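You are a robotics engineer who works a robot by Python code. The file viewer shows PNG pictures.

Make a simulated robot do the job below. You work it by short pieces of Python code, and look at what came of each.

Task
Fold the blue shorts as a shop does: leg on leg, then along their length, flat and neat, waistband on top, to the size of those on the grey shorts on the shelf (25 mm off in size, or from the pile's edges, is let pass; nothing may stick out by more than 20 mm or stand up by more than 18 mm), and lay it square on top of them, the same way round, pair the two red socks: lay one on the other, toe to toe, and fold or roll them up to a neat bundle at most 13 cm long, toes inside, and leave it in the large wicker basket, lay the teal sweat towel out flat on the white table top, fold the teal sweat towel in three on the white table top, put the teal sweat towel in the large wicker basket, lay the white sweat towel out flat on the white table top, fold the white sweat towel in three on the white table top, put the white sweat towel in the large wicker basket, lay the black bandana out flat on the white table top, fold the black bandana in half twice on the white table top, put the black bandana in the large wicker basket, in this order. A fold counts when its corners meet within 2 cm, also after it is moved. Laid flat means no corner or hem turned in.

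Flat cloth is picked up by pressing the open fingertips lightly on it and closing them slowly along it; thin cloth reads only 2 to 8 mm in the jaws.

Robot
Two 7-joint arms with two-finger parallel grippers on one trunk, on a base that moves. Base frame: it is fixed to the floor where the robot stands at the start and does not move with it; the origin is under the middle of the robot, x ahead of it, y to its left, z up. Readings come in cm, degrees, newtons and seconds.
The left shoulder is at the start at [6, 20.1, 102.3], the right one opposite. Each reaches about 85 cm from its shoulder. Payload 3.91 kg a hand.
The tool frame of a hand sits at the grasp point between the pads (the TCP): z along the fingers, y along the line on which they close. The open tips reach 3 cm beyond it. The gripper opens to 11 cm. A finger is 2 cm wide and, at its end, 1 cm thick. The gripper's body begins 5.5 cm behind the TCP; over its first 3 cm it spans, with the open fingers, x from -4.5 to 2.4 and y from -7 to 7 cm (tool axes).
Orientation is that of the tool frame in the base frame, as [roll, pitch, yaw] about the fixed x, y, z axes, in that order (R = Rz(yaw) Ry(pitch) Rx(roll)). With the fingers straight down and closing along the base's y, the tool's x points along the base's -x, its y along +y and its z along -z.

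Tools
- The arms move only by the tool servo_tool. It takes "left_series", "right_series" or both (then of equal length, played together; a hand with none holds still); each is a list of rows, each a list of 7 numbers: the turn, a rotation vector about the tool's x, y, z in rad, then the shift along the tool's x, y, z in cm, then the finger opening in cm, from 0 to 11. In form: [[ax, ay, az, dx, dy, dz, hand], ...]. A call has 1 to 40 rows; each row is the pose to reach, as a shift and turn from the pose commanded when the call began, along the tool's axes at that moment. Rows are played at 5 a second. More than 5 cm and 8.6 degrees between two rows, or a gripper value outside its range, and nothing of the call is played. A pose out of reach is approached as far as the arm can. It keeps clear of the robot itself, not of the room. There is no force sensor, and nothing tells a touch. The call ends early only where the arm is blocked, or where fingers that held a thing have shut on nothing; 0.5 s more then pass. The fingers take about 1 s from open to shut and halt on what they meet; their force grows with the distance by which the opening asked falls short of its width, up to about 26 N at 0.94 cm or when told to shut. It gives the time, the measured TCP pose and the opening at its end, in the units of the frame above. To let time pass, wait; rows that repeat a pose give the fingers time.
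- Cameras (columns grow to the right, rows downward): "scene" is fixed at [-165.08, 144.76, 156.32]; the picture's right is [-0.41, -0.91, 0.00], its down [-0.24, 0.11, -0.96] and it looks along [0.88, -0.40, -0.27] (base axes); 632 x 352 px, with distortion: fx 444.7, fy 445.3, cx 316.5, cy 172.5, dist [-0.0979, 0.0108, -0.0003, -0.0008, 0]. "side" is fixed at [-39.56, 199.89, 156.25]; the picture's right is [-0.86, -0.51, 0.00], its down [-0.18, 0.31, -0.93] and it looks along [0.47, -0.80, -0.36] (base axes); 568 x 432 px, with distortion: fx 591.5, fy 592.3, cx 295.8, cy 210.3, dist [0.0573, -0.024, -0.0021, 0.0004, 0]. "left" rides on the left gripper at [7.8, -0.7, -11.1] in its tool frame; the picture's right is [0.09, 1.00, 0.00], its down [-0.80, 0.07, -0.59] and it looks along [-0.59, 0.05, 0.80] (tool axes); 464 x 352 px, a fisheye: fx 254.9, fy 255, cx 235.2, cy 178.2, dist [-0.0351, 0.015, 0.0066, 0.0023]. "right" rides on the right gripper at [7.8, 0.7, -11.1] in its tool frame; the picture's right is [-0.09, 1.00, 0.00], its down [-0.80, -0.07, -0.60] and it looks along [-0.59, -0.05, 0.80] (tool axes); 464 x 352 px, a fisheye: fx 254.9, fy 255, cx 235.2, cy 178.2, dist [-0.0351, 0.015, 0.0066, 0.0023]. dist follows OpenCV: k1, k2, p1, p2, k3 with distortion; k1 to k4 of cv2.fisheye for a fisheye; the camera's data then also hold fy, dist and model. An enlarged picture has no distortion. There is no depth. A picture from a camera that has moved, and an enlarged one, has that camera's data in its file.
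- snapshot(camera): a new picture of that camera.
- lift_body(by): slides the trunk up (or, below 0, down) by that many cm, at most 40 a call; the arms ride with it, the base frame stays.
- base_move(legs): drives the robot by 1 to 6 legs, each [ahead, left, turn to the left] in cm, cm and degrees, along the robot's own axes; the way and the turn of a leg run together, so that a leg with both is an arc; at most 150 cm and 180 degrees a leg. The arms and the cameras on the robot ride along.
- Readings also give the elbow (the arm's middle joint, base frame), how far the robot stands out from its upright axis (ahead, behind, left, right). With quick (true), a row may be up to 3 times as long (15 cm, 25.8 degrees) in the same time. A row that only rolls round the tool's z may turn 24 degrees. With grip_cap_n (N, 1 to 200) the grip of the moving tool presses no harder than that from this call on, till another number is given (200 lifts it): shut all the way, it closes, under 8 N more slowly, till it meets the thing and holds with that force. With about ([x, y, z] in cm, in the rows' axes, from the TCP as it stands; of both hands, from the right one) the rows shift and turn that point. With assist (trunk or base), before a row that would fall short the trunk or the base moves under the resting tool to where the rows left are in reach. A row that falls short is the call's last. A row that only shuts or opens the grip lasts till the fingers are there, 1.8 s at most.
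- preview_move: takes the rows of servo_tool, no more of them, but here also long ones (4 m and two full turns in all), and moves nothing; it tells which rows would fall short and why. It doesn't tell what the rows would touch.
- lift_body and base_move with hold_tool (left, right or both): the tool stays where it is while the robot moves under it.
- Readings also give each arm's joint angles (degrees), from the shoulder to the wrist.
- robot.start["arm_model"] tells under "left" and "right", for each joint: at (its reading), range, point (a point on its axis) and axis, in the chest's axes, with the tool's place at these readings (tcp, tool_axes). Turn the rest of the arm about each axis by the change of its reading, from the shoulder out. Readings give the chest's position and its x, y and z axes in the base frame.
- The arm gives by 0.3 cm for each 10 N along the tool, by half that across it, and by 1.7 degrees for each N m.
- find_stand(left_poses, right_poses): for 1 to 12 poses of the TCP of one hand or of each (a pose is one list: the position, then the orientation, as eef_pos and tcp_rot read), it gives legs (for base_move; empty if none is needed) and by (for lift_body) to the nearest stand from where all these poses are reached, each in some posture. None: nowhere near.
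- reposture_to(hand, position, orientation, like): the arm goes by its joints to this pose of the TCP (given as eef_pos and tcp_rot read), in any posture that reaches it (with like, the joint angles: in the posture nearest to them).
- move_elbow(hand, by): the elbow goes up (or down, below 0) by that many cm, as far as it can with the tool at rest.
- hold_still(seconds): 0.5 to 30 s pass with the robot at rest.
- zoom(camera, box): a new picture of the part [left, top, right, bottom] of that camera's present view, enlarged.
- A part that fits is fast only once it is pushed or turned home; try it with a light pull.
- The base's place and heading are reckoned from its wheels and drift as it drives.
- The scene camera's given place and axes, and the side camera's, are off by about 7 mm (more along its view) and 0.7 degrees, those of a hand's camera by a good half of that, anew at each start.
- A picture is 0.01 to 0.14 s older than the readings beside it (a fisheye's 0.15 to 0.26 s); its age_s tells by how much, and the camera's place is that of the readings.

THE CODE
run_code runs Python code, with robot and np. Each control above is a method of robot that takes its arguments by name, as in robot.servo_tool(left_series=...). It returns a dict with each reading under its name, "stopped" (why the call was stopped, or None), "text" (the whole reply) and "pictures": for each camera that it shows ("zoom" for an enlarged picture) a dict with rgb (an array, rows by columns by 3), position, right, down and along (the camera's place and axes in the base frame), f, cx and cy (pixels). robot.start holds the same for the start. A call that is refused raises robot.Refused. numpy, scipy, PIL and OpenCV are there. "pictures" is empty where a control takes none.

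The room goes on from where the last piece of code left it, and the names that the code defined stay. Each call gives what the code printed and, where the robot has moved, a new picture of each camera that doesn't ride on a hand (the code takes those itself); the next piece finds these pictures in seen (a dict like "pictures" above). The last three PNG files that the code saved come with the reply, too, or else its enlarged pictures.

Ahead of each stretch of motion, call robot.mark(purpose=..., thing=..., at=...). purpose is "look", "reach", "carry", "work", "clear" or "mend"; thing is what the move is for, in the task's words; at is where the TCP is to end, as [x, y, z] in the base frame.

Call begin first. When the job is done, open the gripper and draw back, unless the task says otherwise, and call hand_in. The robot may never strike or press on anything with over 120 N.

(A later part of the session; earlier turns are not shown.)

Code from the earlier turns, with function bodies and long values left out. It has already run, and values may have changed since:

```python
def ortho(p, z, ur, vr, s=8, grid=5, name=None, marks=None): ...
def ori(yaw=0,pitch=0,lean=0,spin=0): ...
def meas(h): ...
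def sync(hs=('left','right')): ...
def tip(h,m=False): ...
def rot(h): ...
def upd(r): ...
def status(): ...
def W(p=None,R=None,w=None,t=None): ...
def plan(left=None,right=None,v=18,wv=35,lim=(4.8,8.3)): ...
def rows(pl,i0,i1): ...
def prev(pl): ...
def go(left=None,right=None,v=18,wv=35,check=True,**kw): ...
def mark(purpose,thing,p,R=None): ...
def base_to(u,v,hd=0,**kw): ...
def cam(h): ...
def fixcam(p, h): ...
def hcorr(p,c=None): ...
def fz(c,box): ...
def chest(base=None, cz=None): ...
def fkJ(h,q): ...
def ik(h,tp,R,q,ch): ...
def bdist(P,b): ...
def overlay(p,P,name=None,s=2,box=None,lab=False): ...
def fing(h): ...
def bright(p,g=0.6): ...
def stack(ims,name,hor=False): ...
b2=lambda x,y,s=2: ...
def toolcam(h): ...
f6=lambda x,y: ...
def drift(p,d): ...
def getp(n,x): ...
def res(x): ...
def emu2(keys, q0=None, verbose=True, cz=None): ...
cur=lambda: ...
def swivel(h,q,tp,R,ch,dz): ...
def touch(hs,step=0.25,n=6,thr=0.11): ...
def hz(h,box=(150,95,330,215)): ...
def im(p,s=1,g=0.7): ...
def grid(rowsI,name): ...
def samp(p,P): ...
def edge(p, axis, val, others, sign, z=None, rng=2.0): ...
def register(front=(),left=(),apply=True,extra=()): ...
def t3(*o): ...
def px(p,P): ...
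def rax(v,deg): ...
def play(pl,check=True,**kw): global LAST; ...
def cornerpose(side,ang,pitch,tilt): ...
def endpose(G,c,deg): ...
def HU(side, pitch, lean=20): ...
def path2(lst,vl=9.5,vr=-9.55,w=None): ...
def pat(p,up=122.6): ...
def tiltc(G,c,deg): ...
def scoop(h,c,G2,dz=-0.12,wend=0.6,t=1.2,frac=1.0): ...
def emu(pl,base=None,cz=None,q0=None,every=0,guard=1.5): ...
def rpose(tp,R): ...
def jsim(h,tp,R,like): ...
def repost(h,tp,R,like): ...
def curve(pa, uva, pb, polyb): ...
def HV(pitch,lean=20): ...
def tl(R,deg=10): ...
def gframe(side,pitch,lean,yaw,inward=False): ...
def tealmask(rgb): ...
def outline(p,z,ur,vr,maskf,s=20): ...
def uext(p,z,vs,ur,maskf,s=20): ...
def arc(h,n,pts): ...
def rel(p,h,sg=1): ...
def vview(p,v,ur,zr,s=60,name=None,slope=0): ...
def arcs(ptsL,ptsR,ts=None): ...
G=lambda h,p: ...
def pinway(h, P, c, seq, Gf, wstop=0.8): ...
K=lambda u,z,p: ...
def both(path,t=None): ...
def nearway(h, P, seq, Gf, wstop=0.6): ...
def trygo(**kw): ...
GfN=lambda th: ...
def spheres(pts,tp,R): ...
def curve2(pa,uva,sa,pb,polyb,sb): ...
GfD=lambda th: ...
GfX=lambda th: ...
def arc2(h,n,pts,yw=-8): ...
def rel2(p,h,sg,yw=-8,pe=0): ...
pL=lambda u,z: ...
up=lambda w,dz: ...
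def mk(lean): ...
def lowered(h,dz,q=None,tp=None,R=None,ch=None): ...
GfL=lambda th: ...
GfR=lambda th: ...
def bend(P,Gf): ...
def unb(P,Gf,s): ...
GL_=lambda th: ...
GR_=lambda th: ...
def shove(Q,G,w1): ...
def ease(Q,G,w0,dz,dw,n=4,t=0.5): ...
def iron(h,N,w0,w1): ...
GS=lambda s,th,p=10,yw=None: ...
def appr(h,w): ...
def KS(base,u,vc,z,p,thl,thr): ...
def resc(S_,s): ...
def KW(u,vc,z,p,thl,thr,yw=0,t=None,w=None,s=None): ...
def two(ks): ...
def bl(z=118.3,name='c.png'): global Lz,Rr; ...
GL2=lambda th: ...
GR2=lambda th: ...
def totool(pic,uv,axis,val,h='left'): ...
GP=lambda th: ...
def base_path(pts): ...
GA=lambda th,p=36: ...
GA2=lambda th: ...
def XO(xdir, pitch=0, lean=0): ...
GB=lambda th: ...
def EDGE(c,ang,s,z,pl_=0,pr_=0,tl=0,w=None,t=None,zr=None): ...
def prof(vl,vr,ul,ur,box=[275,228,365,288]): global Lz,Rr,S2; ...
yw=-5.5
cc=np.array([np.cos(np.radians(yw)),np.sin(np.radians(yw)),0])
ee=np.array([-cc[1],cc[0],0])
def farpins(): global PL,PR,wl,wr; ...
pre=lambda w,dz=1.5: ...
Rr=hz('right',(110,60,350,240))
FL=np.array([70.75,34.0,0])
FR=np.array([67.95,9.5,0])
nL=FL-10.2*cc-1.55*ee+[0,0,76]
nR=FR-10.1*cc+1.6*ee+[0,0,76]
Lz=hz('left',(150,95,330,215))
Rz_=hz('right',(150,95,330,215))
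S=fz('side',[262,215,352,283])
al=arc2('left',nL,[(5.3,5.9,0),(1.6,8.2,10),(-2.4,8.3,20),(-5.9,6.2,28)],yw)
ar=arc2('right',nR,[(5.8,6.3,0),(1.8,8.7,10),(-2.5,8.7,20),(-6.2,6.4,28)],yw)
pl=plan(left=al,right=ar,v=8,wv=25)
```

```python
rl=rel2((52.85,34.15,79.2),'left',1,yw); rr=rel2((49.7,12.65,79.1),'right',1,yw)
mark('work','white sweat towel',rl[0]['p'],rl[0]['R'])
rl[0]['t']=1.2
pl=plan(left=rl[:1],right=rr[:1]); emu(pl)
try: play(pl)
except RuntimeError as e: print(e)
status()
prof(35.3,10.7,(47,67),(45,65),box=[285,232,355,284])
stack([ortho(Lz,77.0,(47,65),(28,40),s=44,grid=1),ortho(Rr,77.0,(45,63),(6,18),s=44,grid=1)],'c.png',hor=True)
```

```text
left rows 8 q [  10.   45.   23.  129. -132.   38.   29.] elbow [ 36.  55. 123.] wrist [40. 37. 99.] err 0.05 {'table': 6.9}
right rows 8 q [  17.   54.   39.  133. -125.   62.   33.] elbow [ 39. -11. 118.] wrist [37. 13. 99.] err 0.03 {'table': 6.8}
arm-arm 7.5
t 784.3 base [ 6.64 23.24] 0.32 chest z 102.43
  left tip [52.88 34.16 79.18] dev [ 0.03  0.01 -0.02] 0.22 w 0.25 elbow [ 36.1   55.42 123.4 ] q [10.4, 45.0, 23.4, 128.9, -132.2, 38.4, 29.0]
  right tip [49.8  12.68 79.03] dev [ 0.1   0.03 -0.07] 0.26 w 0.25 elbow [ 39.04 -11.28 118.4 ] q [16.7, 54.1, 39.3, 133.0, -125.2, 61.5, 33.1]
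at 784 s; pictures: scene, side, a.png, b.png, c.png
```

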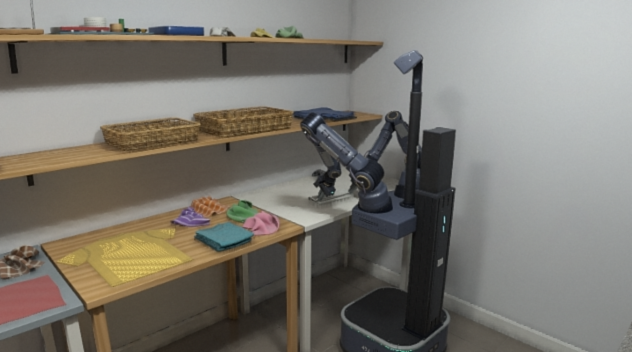

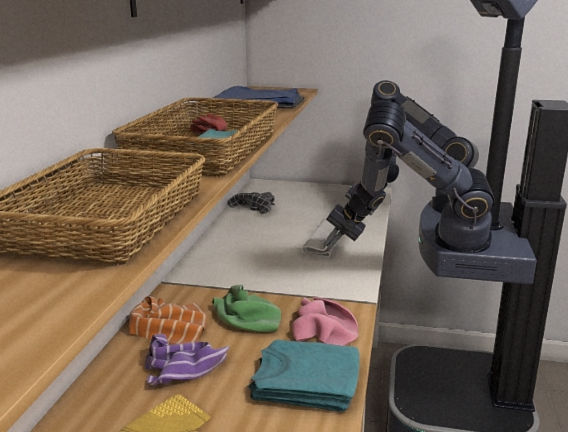

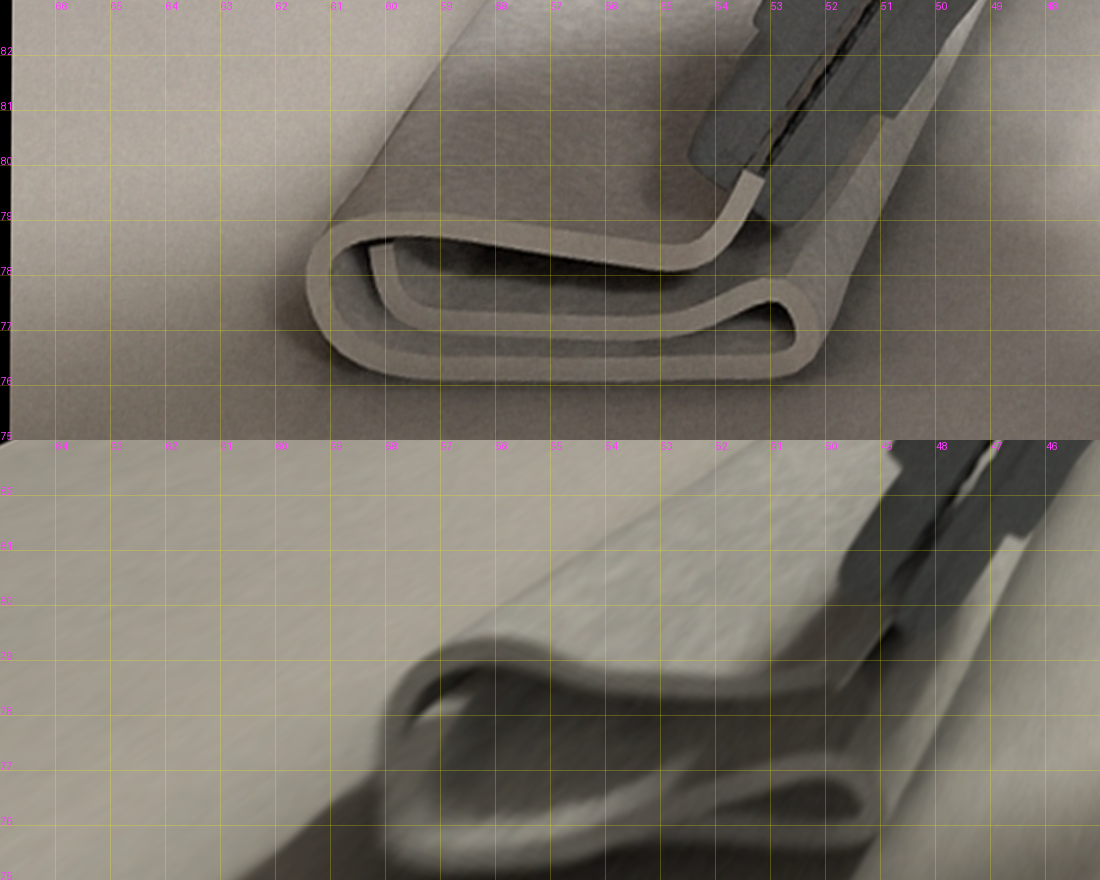

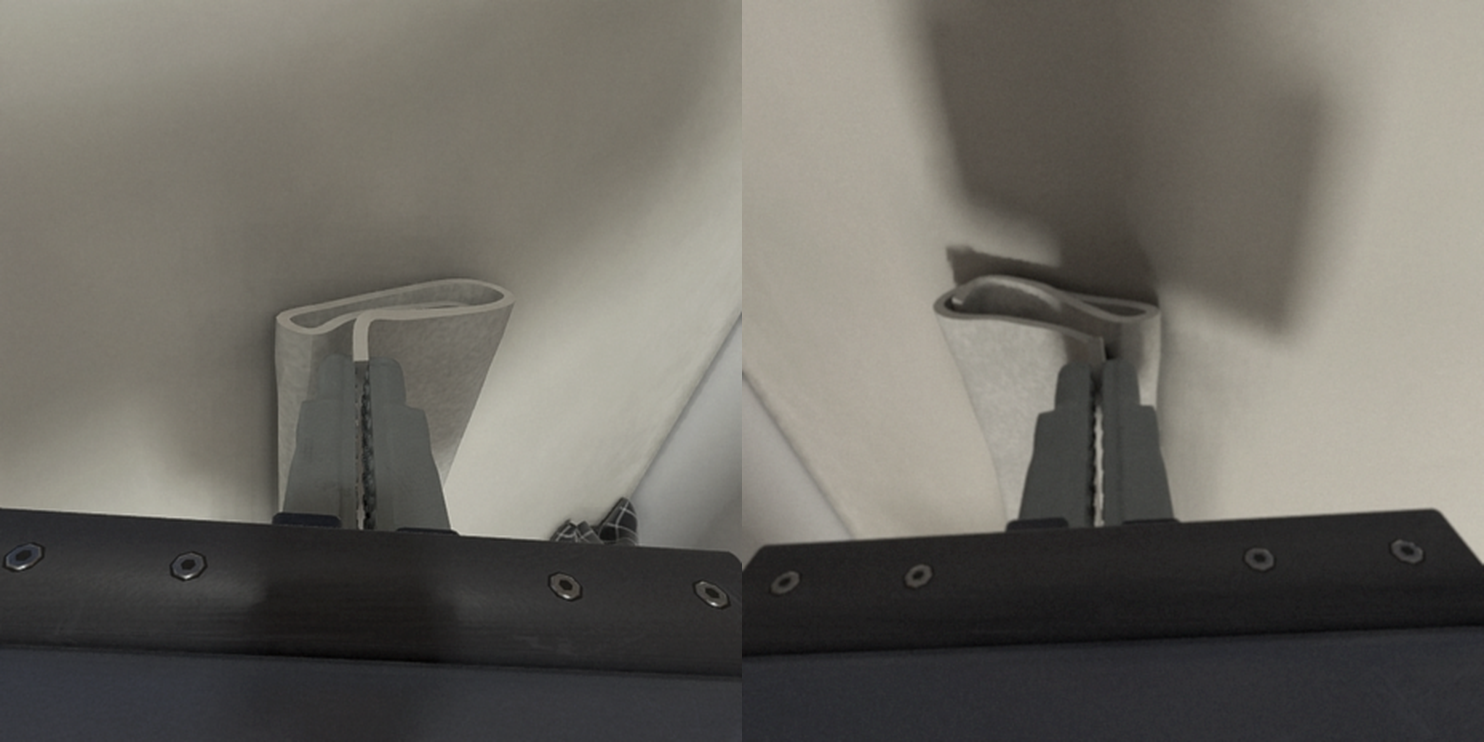

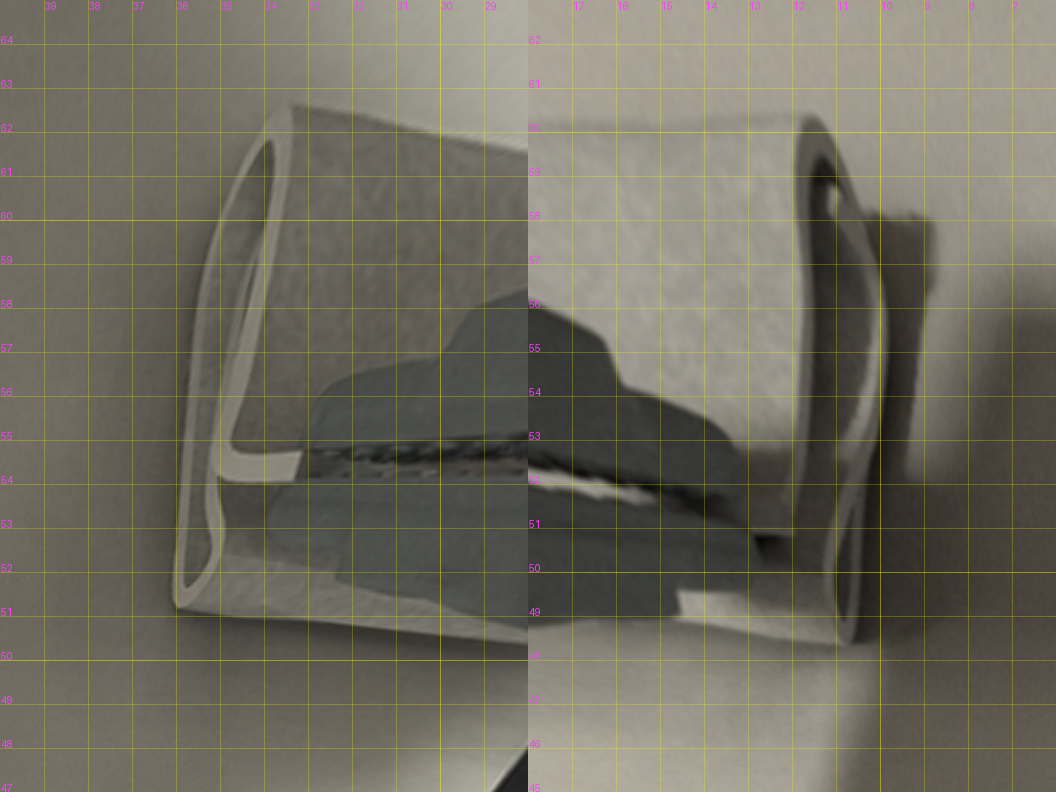

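```python
pL=np.array([52.85,34.15,79.2])+2.0*cc+[0,0,-0.5]; pR=np.array([49.7,12.65,79.1])+2.2*cc+[0,-0.2,-0.7]
mark('mend','white sweat towel',pL,gframe(1,38,3,yw))
pl=plan(left=[W(pL,gframe(1,38,3,yw),t=1.2)],right=[W(pR,gframe(-1,38,3,yw),t=1.2)]); emu(pl)
try: play(pl)
except RuntimeError as e: print(e)
status()
prof(35.3,10.7,(47,67),(45,65),box=[285,232,355,284])
```

```text
left rows 8 q [  12.   49.   24.  127. -139.   42.   32.] elbow [ 37.  56. 122.] wrist [41. 37. 97.] err 0.01 {'table': 5.7}
right rows 8 q [  17.   57.   37.  131. -133.   63.   35.] elbow [ 40. -11. 117.] wrist [37. 12. 97.] err 0.0 {'table': 5.4}
arm-arm 7.7
t 786.1 base [ 6.64 23.24] 0.32 chest z 102.43
  left tip [54.89 33.97 78.66] dev [ 0.05  0.01 -0.04] 0.15 w 0.25 elbow [ 37.36  55.87 121.6 ] q [12.3, 48.6, 24.2, 127.2, -139.6, 42.1, 32.3]
  right tip [51.94 12.32 78.33] dev [ 0.05  0.08 -0.07] 0.23 w 0.25 elbow [ 39.8  -11.27 116.9 ] q [17.2, 56.9, 36.9, 131.2, -132.7, 63.5, 35.5]
at 786 s; pictures: scene, side, a.png, b.png
```

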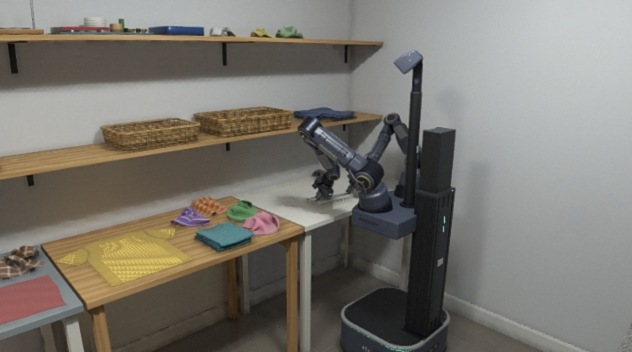

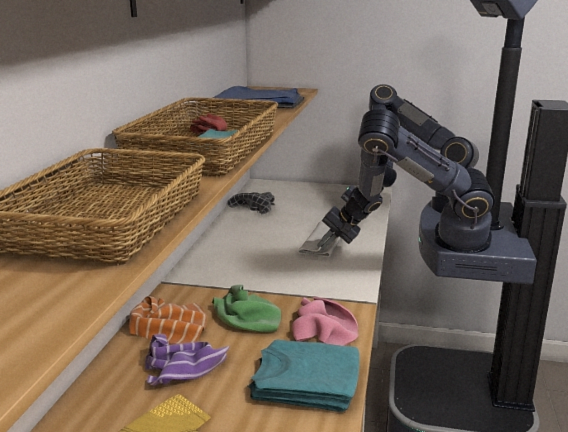

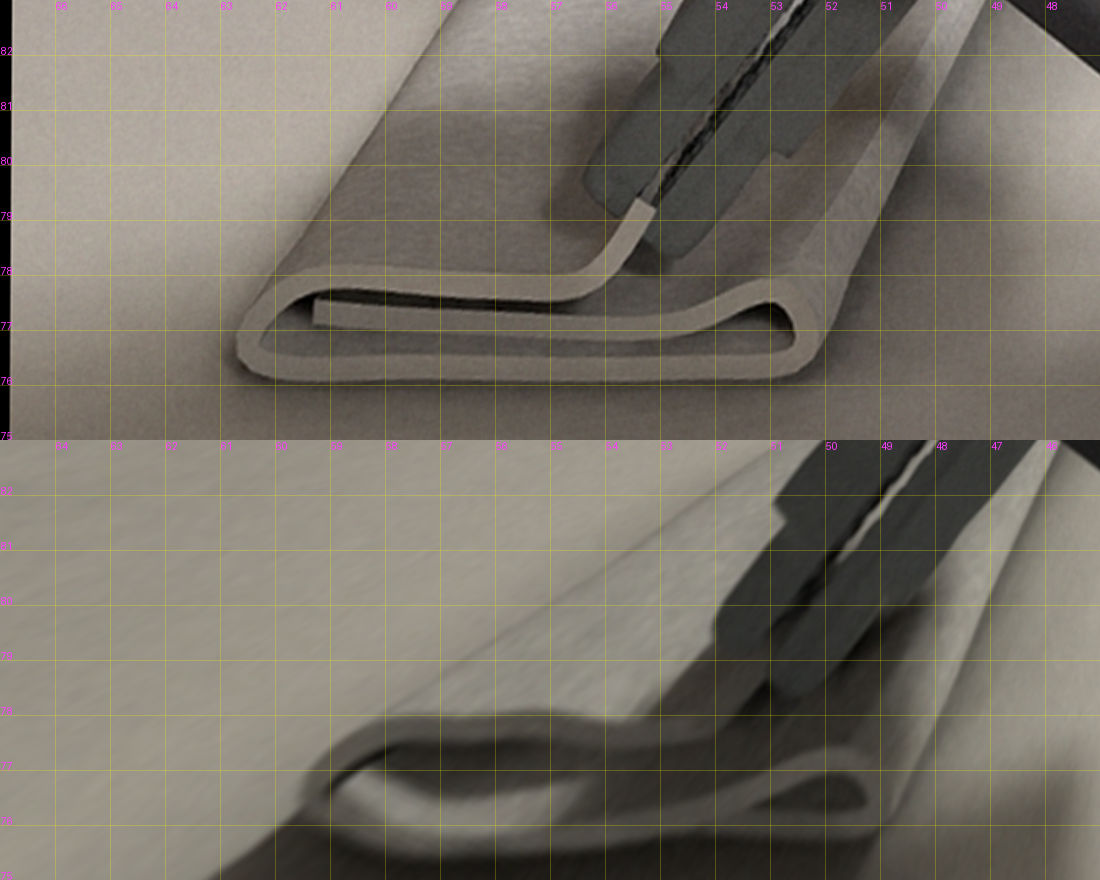

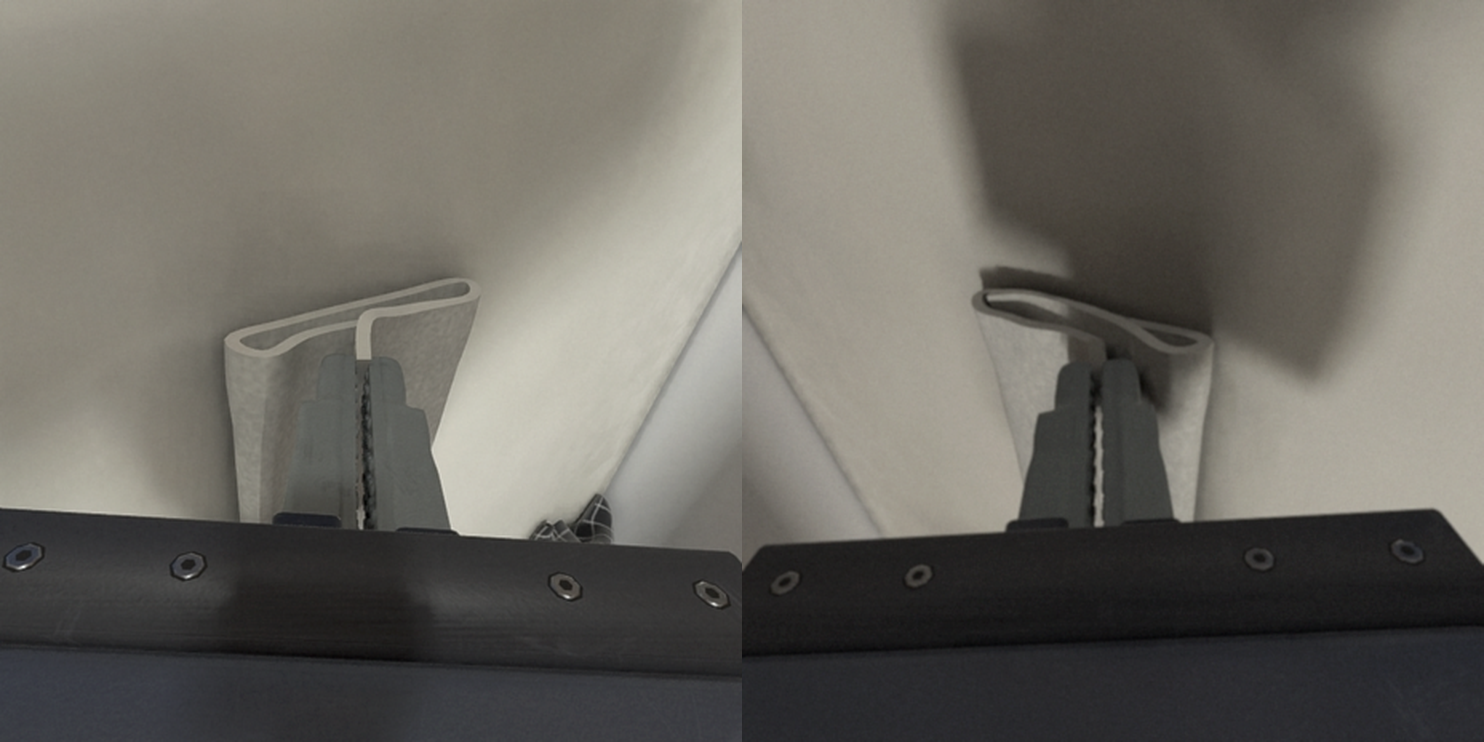

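```python
pL=pL-1.55*cc+[0,0,0.1]; pR=pR-1.6*cc+[0,-0.1,0.1]
mark('work','white sweat towel',pL,gframe(1,38,3,yw))
pl=plan(left=[W(pL,t=1.6)],right=[W(pR,t=1.6)])
try: play(pl)
except RuntimeError as e: print(e)
status()
prof(35.3,10.7,(47,67),(45,65),box=[285,232,355,284])
stack([ortho(Lz,77.0,(47,65),(28,40),s=44,grid=1),ortho(Rr,77.0,(45,63),(6,18),s=44,grid=1)],'c.png',hor=True)
```

```text
t 788.3 base [ 6.64 23.24] 0.32 chest z 102.39
  left tip [53.39 34.06 78.82] dev [ 0.09 -0.05  0.02] 0.15 w 0.25 elbow [ 37.16  56.17 121.7 ] q [12.8, 48.1, 25.0, 130.1, -140.7, 44.2, 34.0]
  right tip [50.39 12.38 78.44] dev [ 0.09  0.09 -0.06] 0.14 w 0.25 elbow [ 39.89 -11.31 116.6 ] q [17.4, 57.3, 37.9, 133.9, -133.2, 66.1, 37.2]
at 788 s; pictures: scene, side, a.png, b.png, c.png
```

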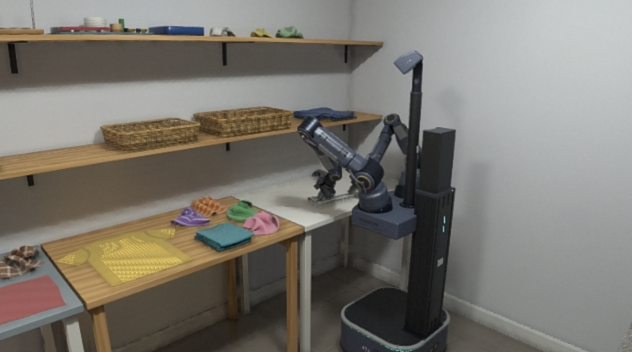

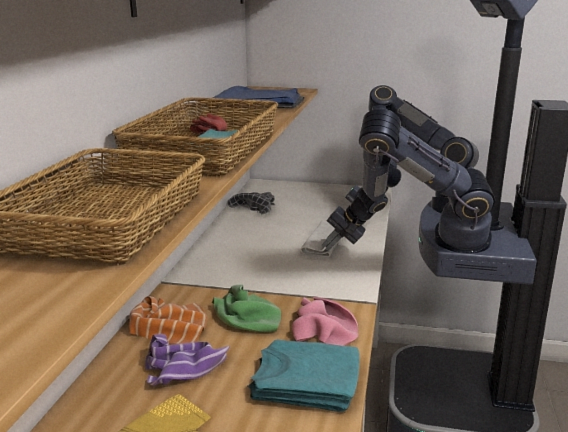

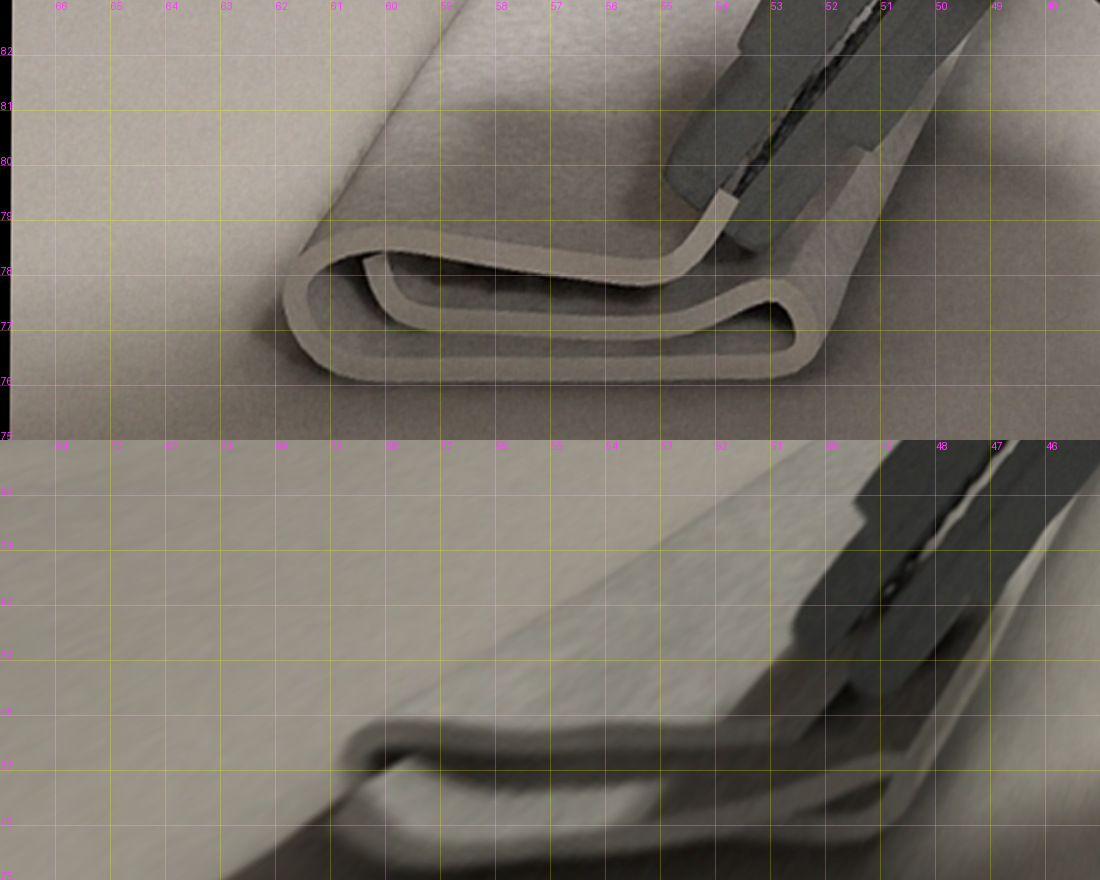

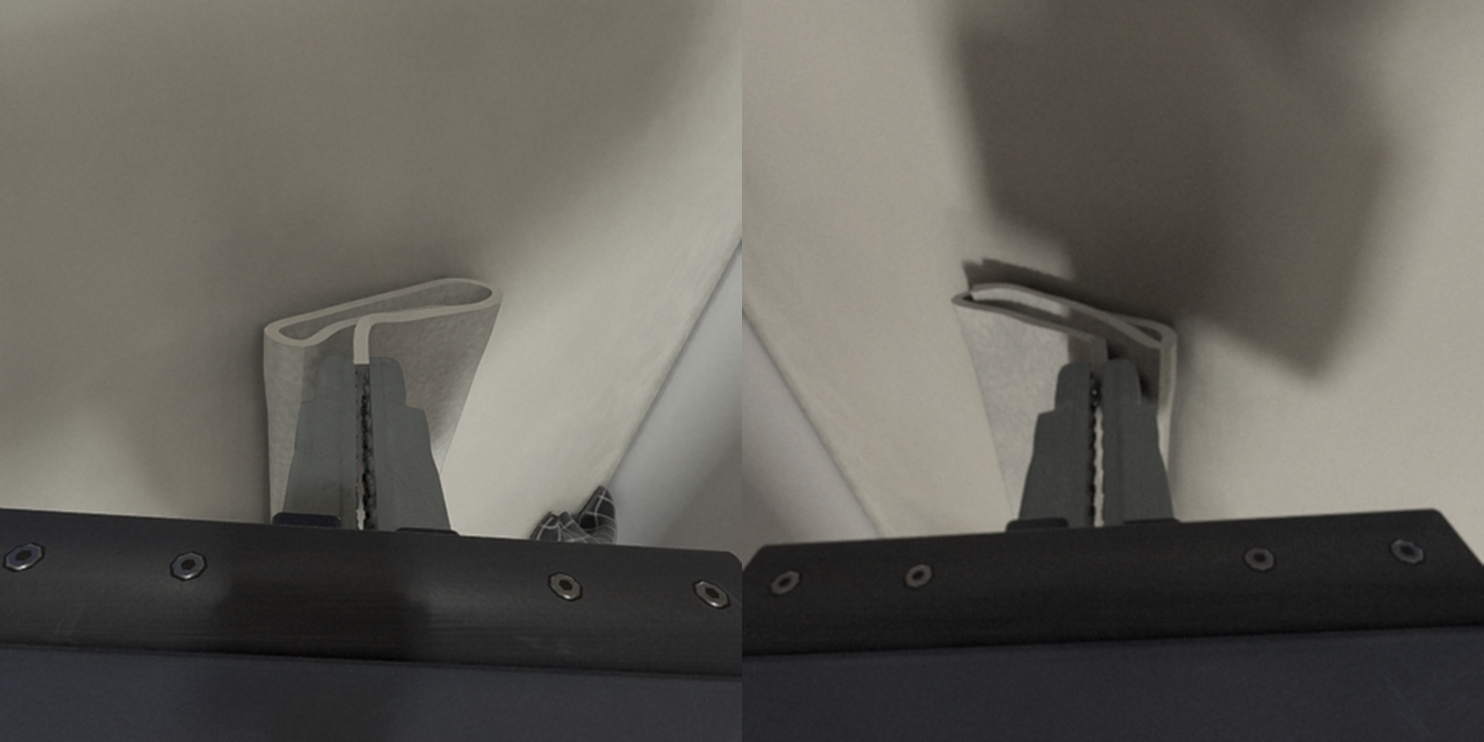

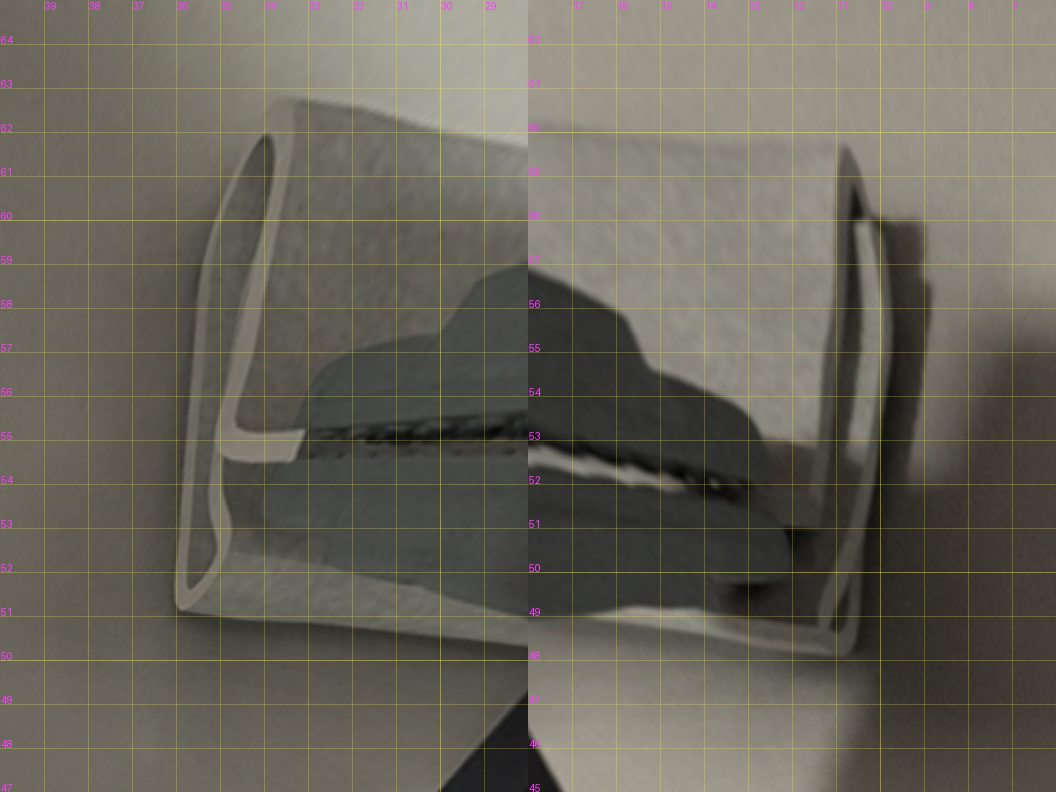

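```python
al=arc2('left',nL,[(-5.9,6.2,28),(-2.4,8.2,20),(1.6,8.2,10),(5.3,5.9,0),(8.2,2.0,-6)],yw); ar=arc2('right',nR,[(-6.2,6.4,28),(-2.5,8.7,20),(1.8,8.7,10),(5.8,6.3,0),(8.6,2.0,-6)],yw)
mark('mend','white sweat towel',al[-1]['p'],al[-1]['R'])
al+= [W(al[-1]['p']+0.4*cc+[0,0,0.1],None,3.0,.7),W(al[-1]['p']+0.2*cc+[0,0,1.6],gframe(1,0,3,yw),3.4,.5),W(nL+0.3*cc+[0,0,5],gframe(1,0,3,yw),3.4,.9)]
ar+= [W(ar[-1]['p']+0.4*cc+[0,0,0.1],None,3.0,.7),W(ar[-1]['p']+0.2*cc+[0,0,1.6],gframe(-1,0,3,yw),3.4,.5),W(nR+0.3*cc+[0,0,5],gframe(-1,0,3,yw),3.4,.9)]
pl=plan(left=al,right=ar,v=9,wv=28); emu(pl)
try: play(pl)
except RuntimeError as e: print(e)
status()
prof(35.3,10.4,(47,73),(45,71),box=[270,228,360,288])
stack([ortho(Lz,77.0,(47,73),(27,39),s=36,grid=1),ortho(Rr,77.0,(45,71),(6,18),s=36,grid=1)],'c.png',hor=True)
```

```text
left rows 26 q [  7.  55.  28.  82. -47.  60. -55.] elbow [ 40.  53. 119.] wrist [ 61.  35. 104.] err 0.04 {'shelf': 2.0, 'table': 6.7, 'bfront': 4.8, 'bright': 4.8}
right rows 26 q [ 19.  59.  46.  90. -63.  66. -34.] elbow [ 40. -12. 116.] wrist [ 58.  11. 104.] err 0.04 {'shelf': 2.4, 'table': 6.5}
arm-arm 7.4
t 794.2 base [ 6.64 23.24] 0.32 chest z 102.38
  left tip [60.8  33.43 80.98] dev [ 0.05  0.03 -0.02] 0.1 w 3.42 elbow [ 40.23  53.09 119.3 ] q [7.3, 55.3, 28.6, 82.8, -47.9, 60.2, -54.7]
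  right tip [58.4  12.06 80.93] dev [ 0.06  0.02 -0.07] 0.17 w 3.35 elbow [ 40.06 -12.24 115.5 ] q [19.7, 58.9, 47.3, 90.0, -64.1, 66.8, -33.0]
at 794 s; pictures: scene, side, a.png, b.png, c.png
```

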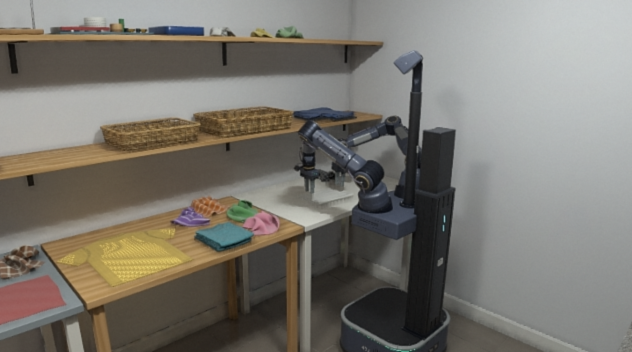

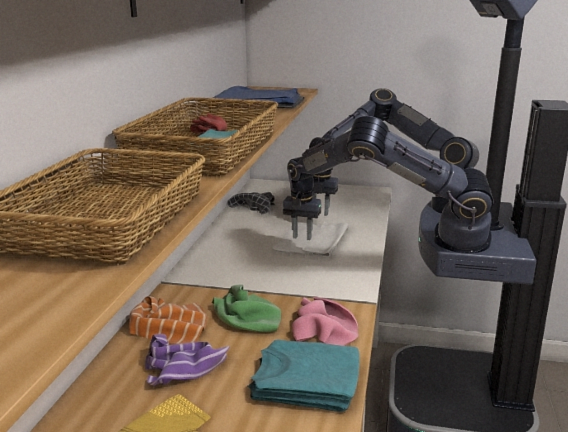

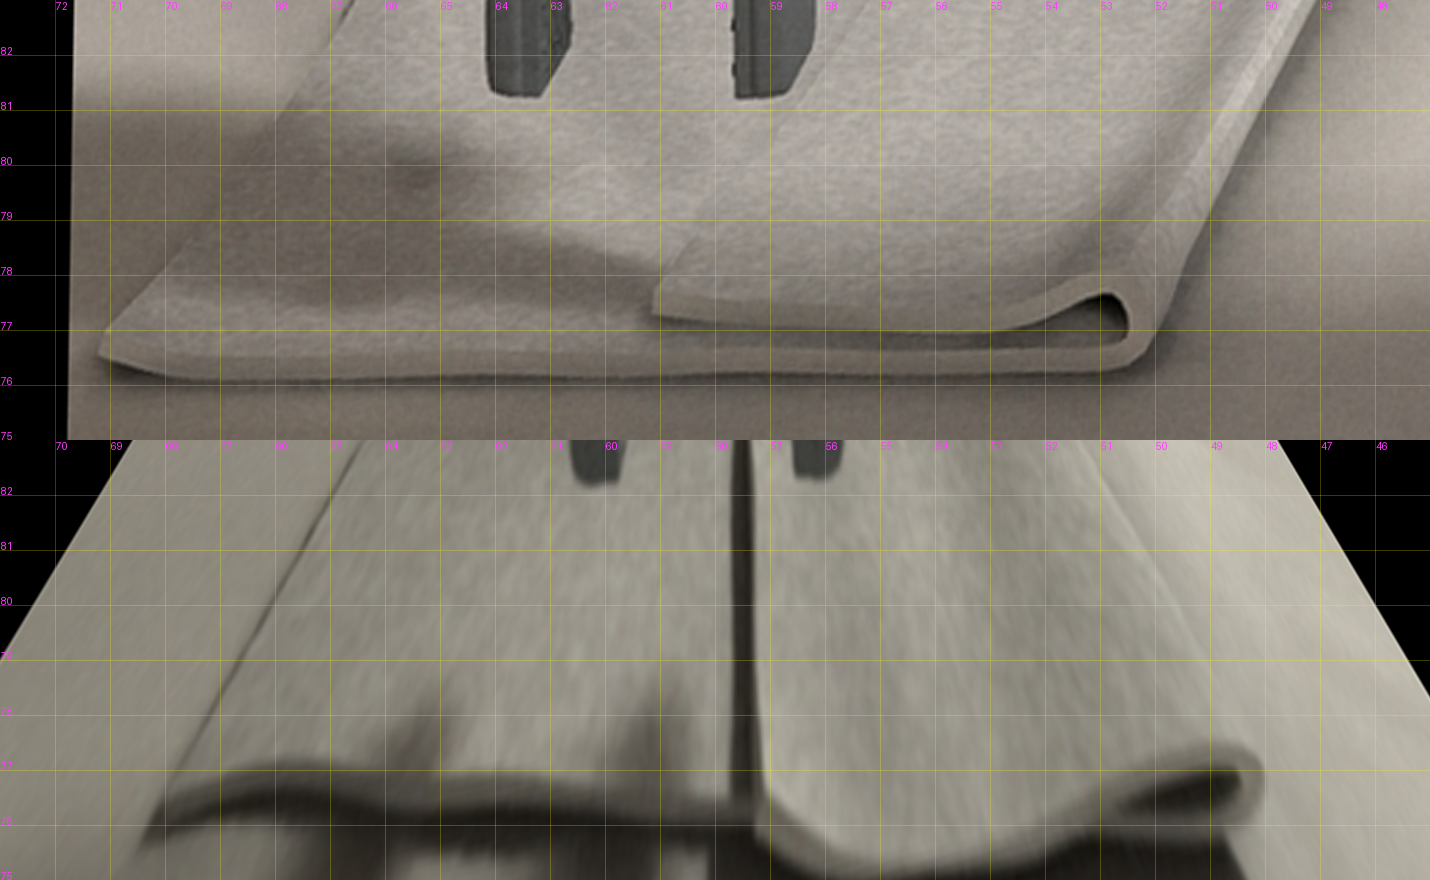

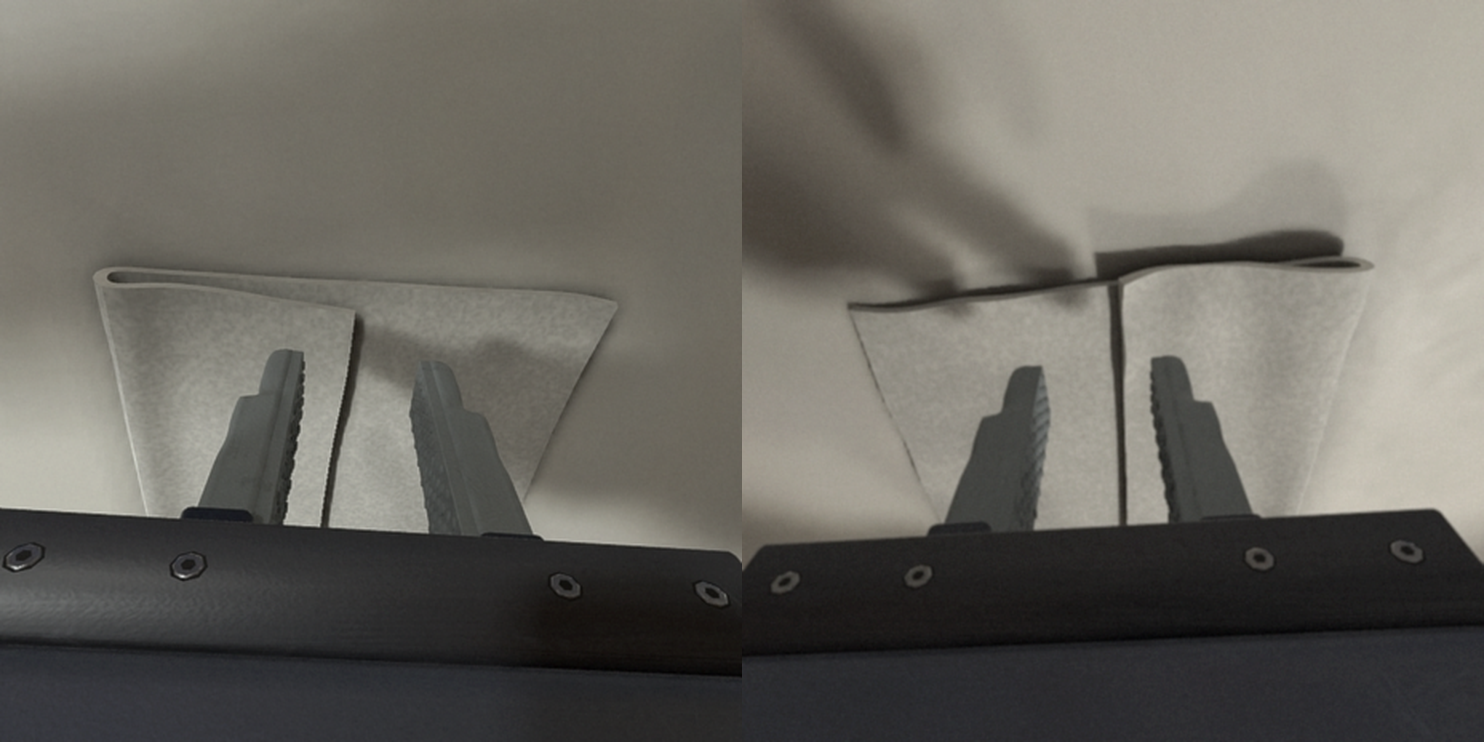

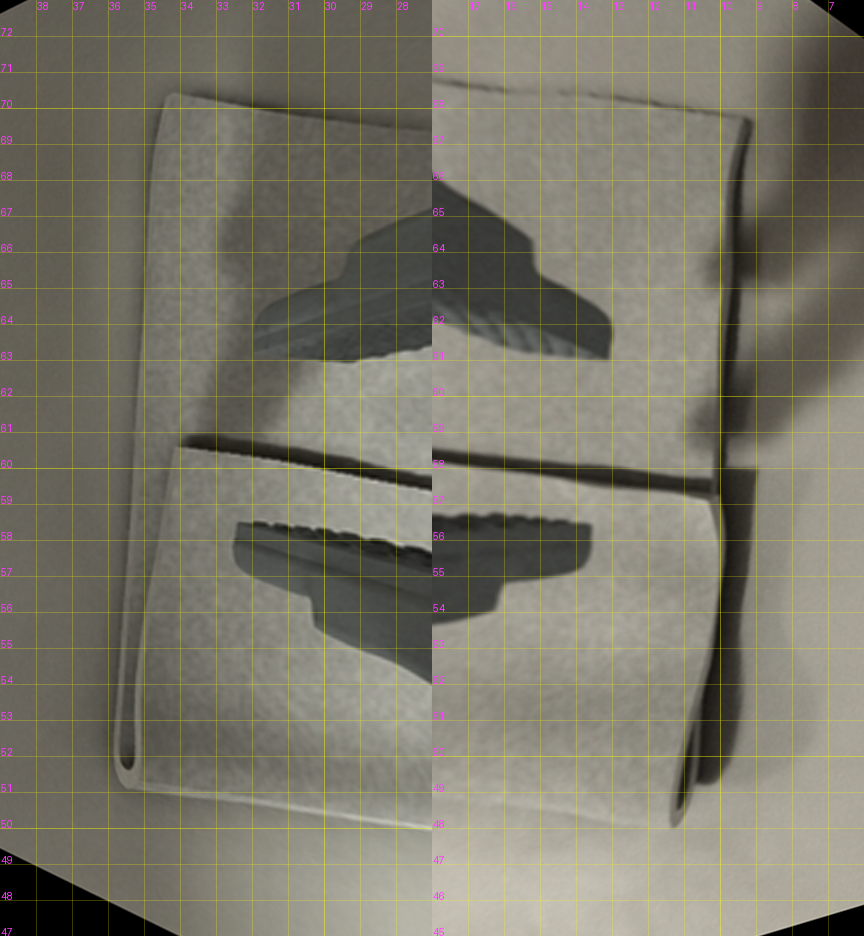

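```python
y2=-8; c2=np.array([np.cos(np.radians(y2)),np.sin(np.radians(y2)),0]); e2=np.array([-c2[1],c2[0],0])
P=np.array([60.6,34.15,0])-2.3*c2-1.5*e2+[0,0,76.85]
wl=pinway('left',P,c2,[(-3,3.2,.9),(-4,2.4,.5),(-5,1.6,.5),(-5,.8,.5),(-5,0,.5)],lambda th:gframe(1,th,3,y2),wstop=.6)
mark('mend','white sweat towel',wl[-1]['p'],wl[-1]['R'])
pl=plan(left=[pre(wl[0],1.2)]+wl+[W(t=.4)]); emu(pl)
try: play(pl)
except RuntimeError as e: print(e)
status()
Lz=hz('left',(130,80,350,225)); S=fz('side',[280,232,340,277])
stack([im(Lz,1.7,.8),im(S,1.4,1.0)],'a.png',hor=True)
```

```text
left rows 22 q [  8.  60.  28.  83. -48.  60. -56.] elbow [ 42.  53. 117.] wrist [ 61.  34. 100.] err 0.05 {'shelf': 5.4, 'bfront': 7.9}
arm-arm 7.0
t 798.9 base [ 6.64 23.24] 0.32 chest z 102.38
  left tip [58.48 32.93 76.83] dev [ 0.07 -0.01  0.  ] 0.34 w 0.28 elbow [ 41.67  52.4  116.9 ] q [7.3, 60.2, 27.1, 82.7, -47.6, 60.5, -56.6]
  right tip [58.4  12.07 80.93] dev [ 0.05  0.03 -0.07] 0.1 w 3.35 elbow [ 40.06 -12.24 115.4 ] q [19.7, 58.9, 47.3, 90.0, -64.0, 66.9, -33.0]
at 799 s; pictures: scene, side, a.png
```

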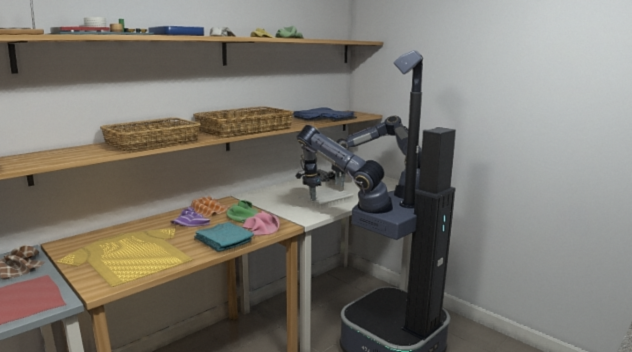

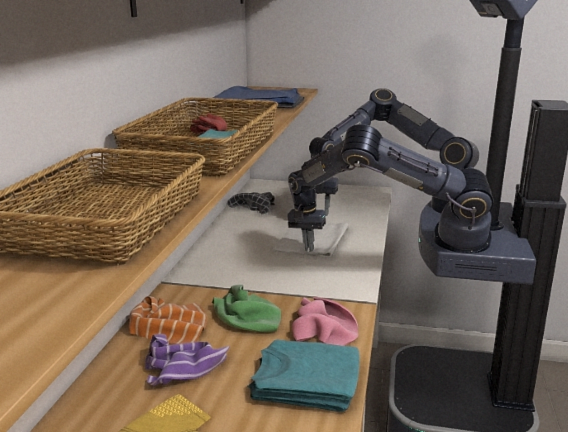

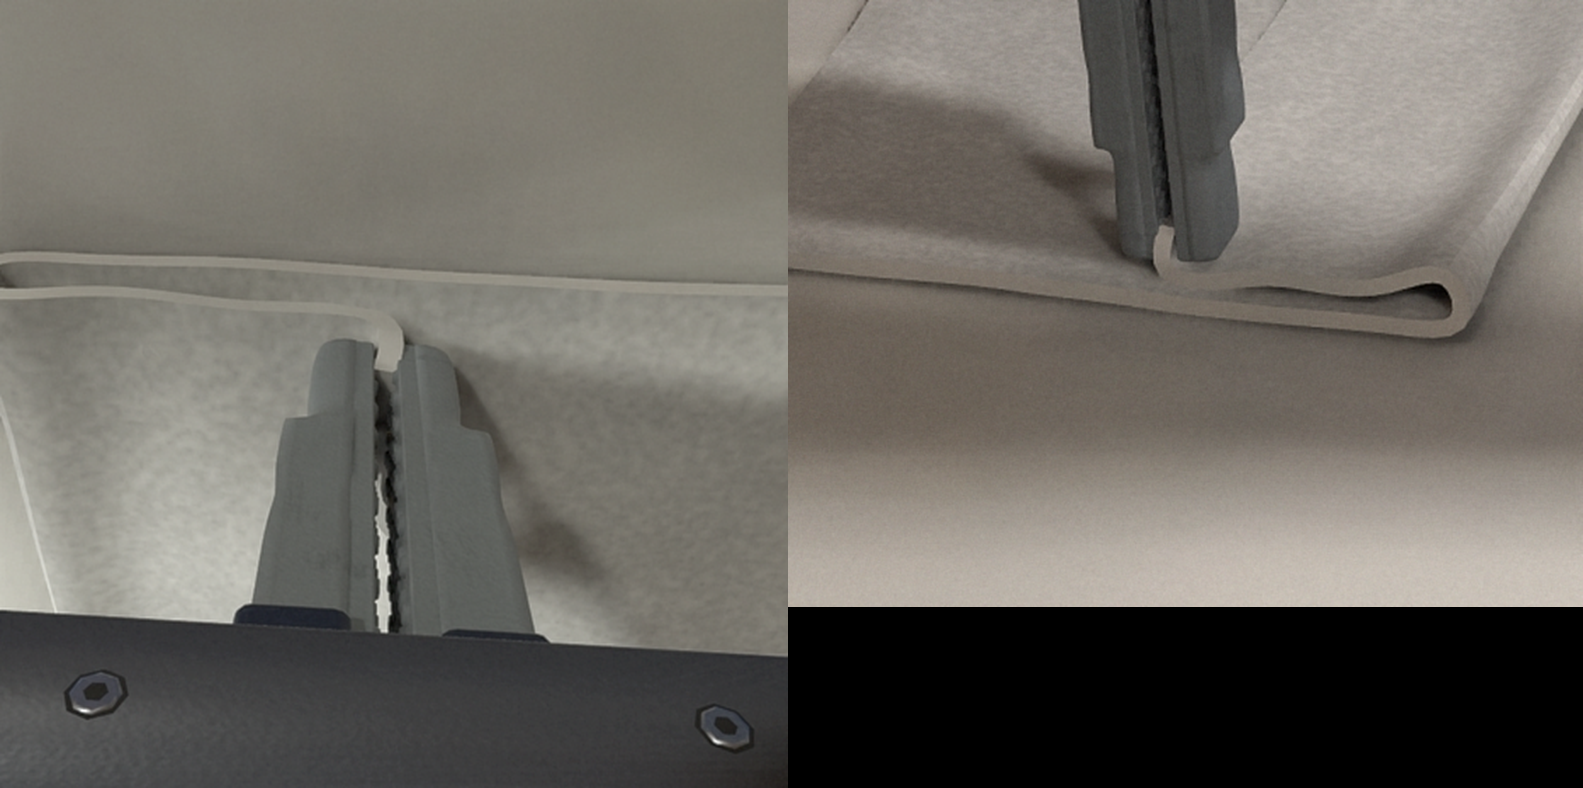

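```python
ws=[W((58.2,33.2,79.3),gframe(1,-15,3,y2),t=.7),W((56.6,33.6,82.3),gframe(1,-25,3,y2),t=.8),W((55.0,33.9,81.6),gframe(1,-30,3,y2),t=.7),W((56.6,33.8,79.6),gframe(1,-34,3,y2),t=.7)]
mark('mend','white sweat towel',ws[-1]['p'],ws[-1]['R'])
pl=plan(left=ws); emu(pl)
try: play(pl)
except RuntimeError as e: print(e)
status()
prof(35.3,10.4,(47,73),(45,71),box=[270,228,360,288])
stack([ortho(Lz,77.0,(47,73),(27,39),s=36,grid=1),ortho(Rr,77.0,(45,71),(6,18),s=36,grid=1)],'c.png',hor=True)
```

```text
left rows 17 q [  3.  73.  27.  54. -35.  98. -68.] elbow [ 45.  48. 111.] wrist [70. 33. 99.] err 0.04 {'shelf': 3.1, 'table': 7.3, 'bfront': 6.0, 'bright': 6.1}
arm-arm 7.1
t 802.8 base [ 6.64 23.24] 0.32 chest z 102.38
  left tip [56.7  33.82 79.61] dev [0.1  0.02 0.01] 0.24 w 0.26 elbow [ 44.87  48.3  111.2 ] q [3.1, 72.9, 26.7, 54.4, -34.7, 97.8, -67.9]
  right tip [58.4  12.06 80.94] dev [ 0.05  0.03 -0.06] 0.1 w 3.35 elbow [ 40.06 -12.24 115.5 ] q [19.7, 58.9, 47.3, 90.0, -64.0, 66.9, -33.0]
at 803 s; pictures: scene, side, a.png, b.png, c.png
```

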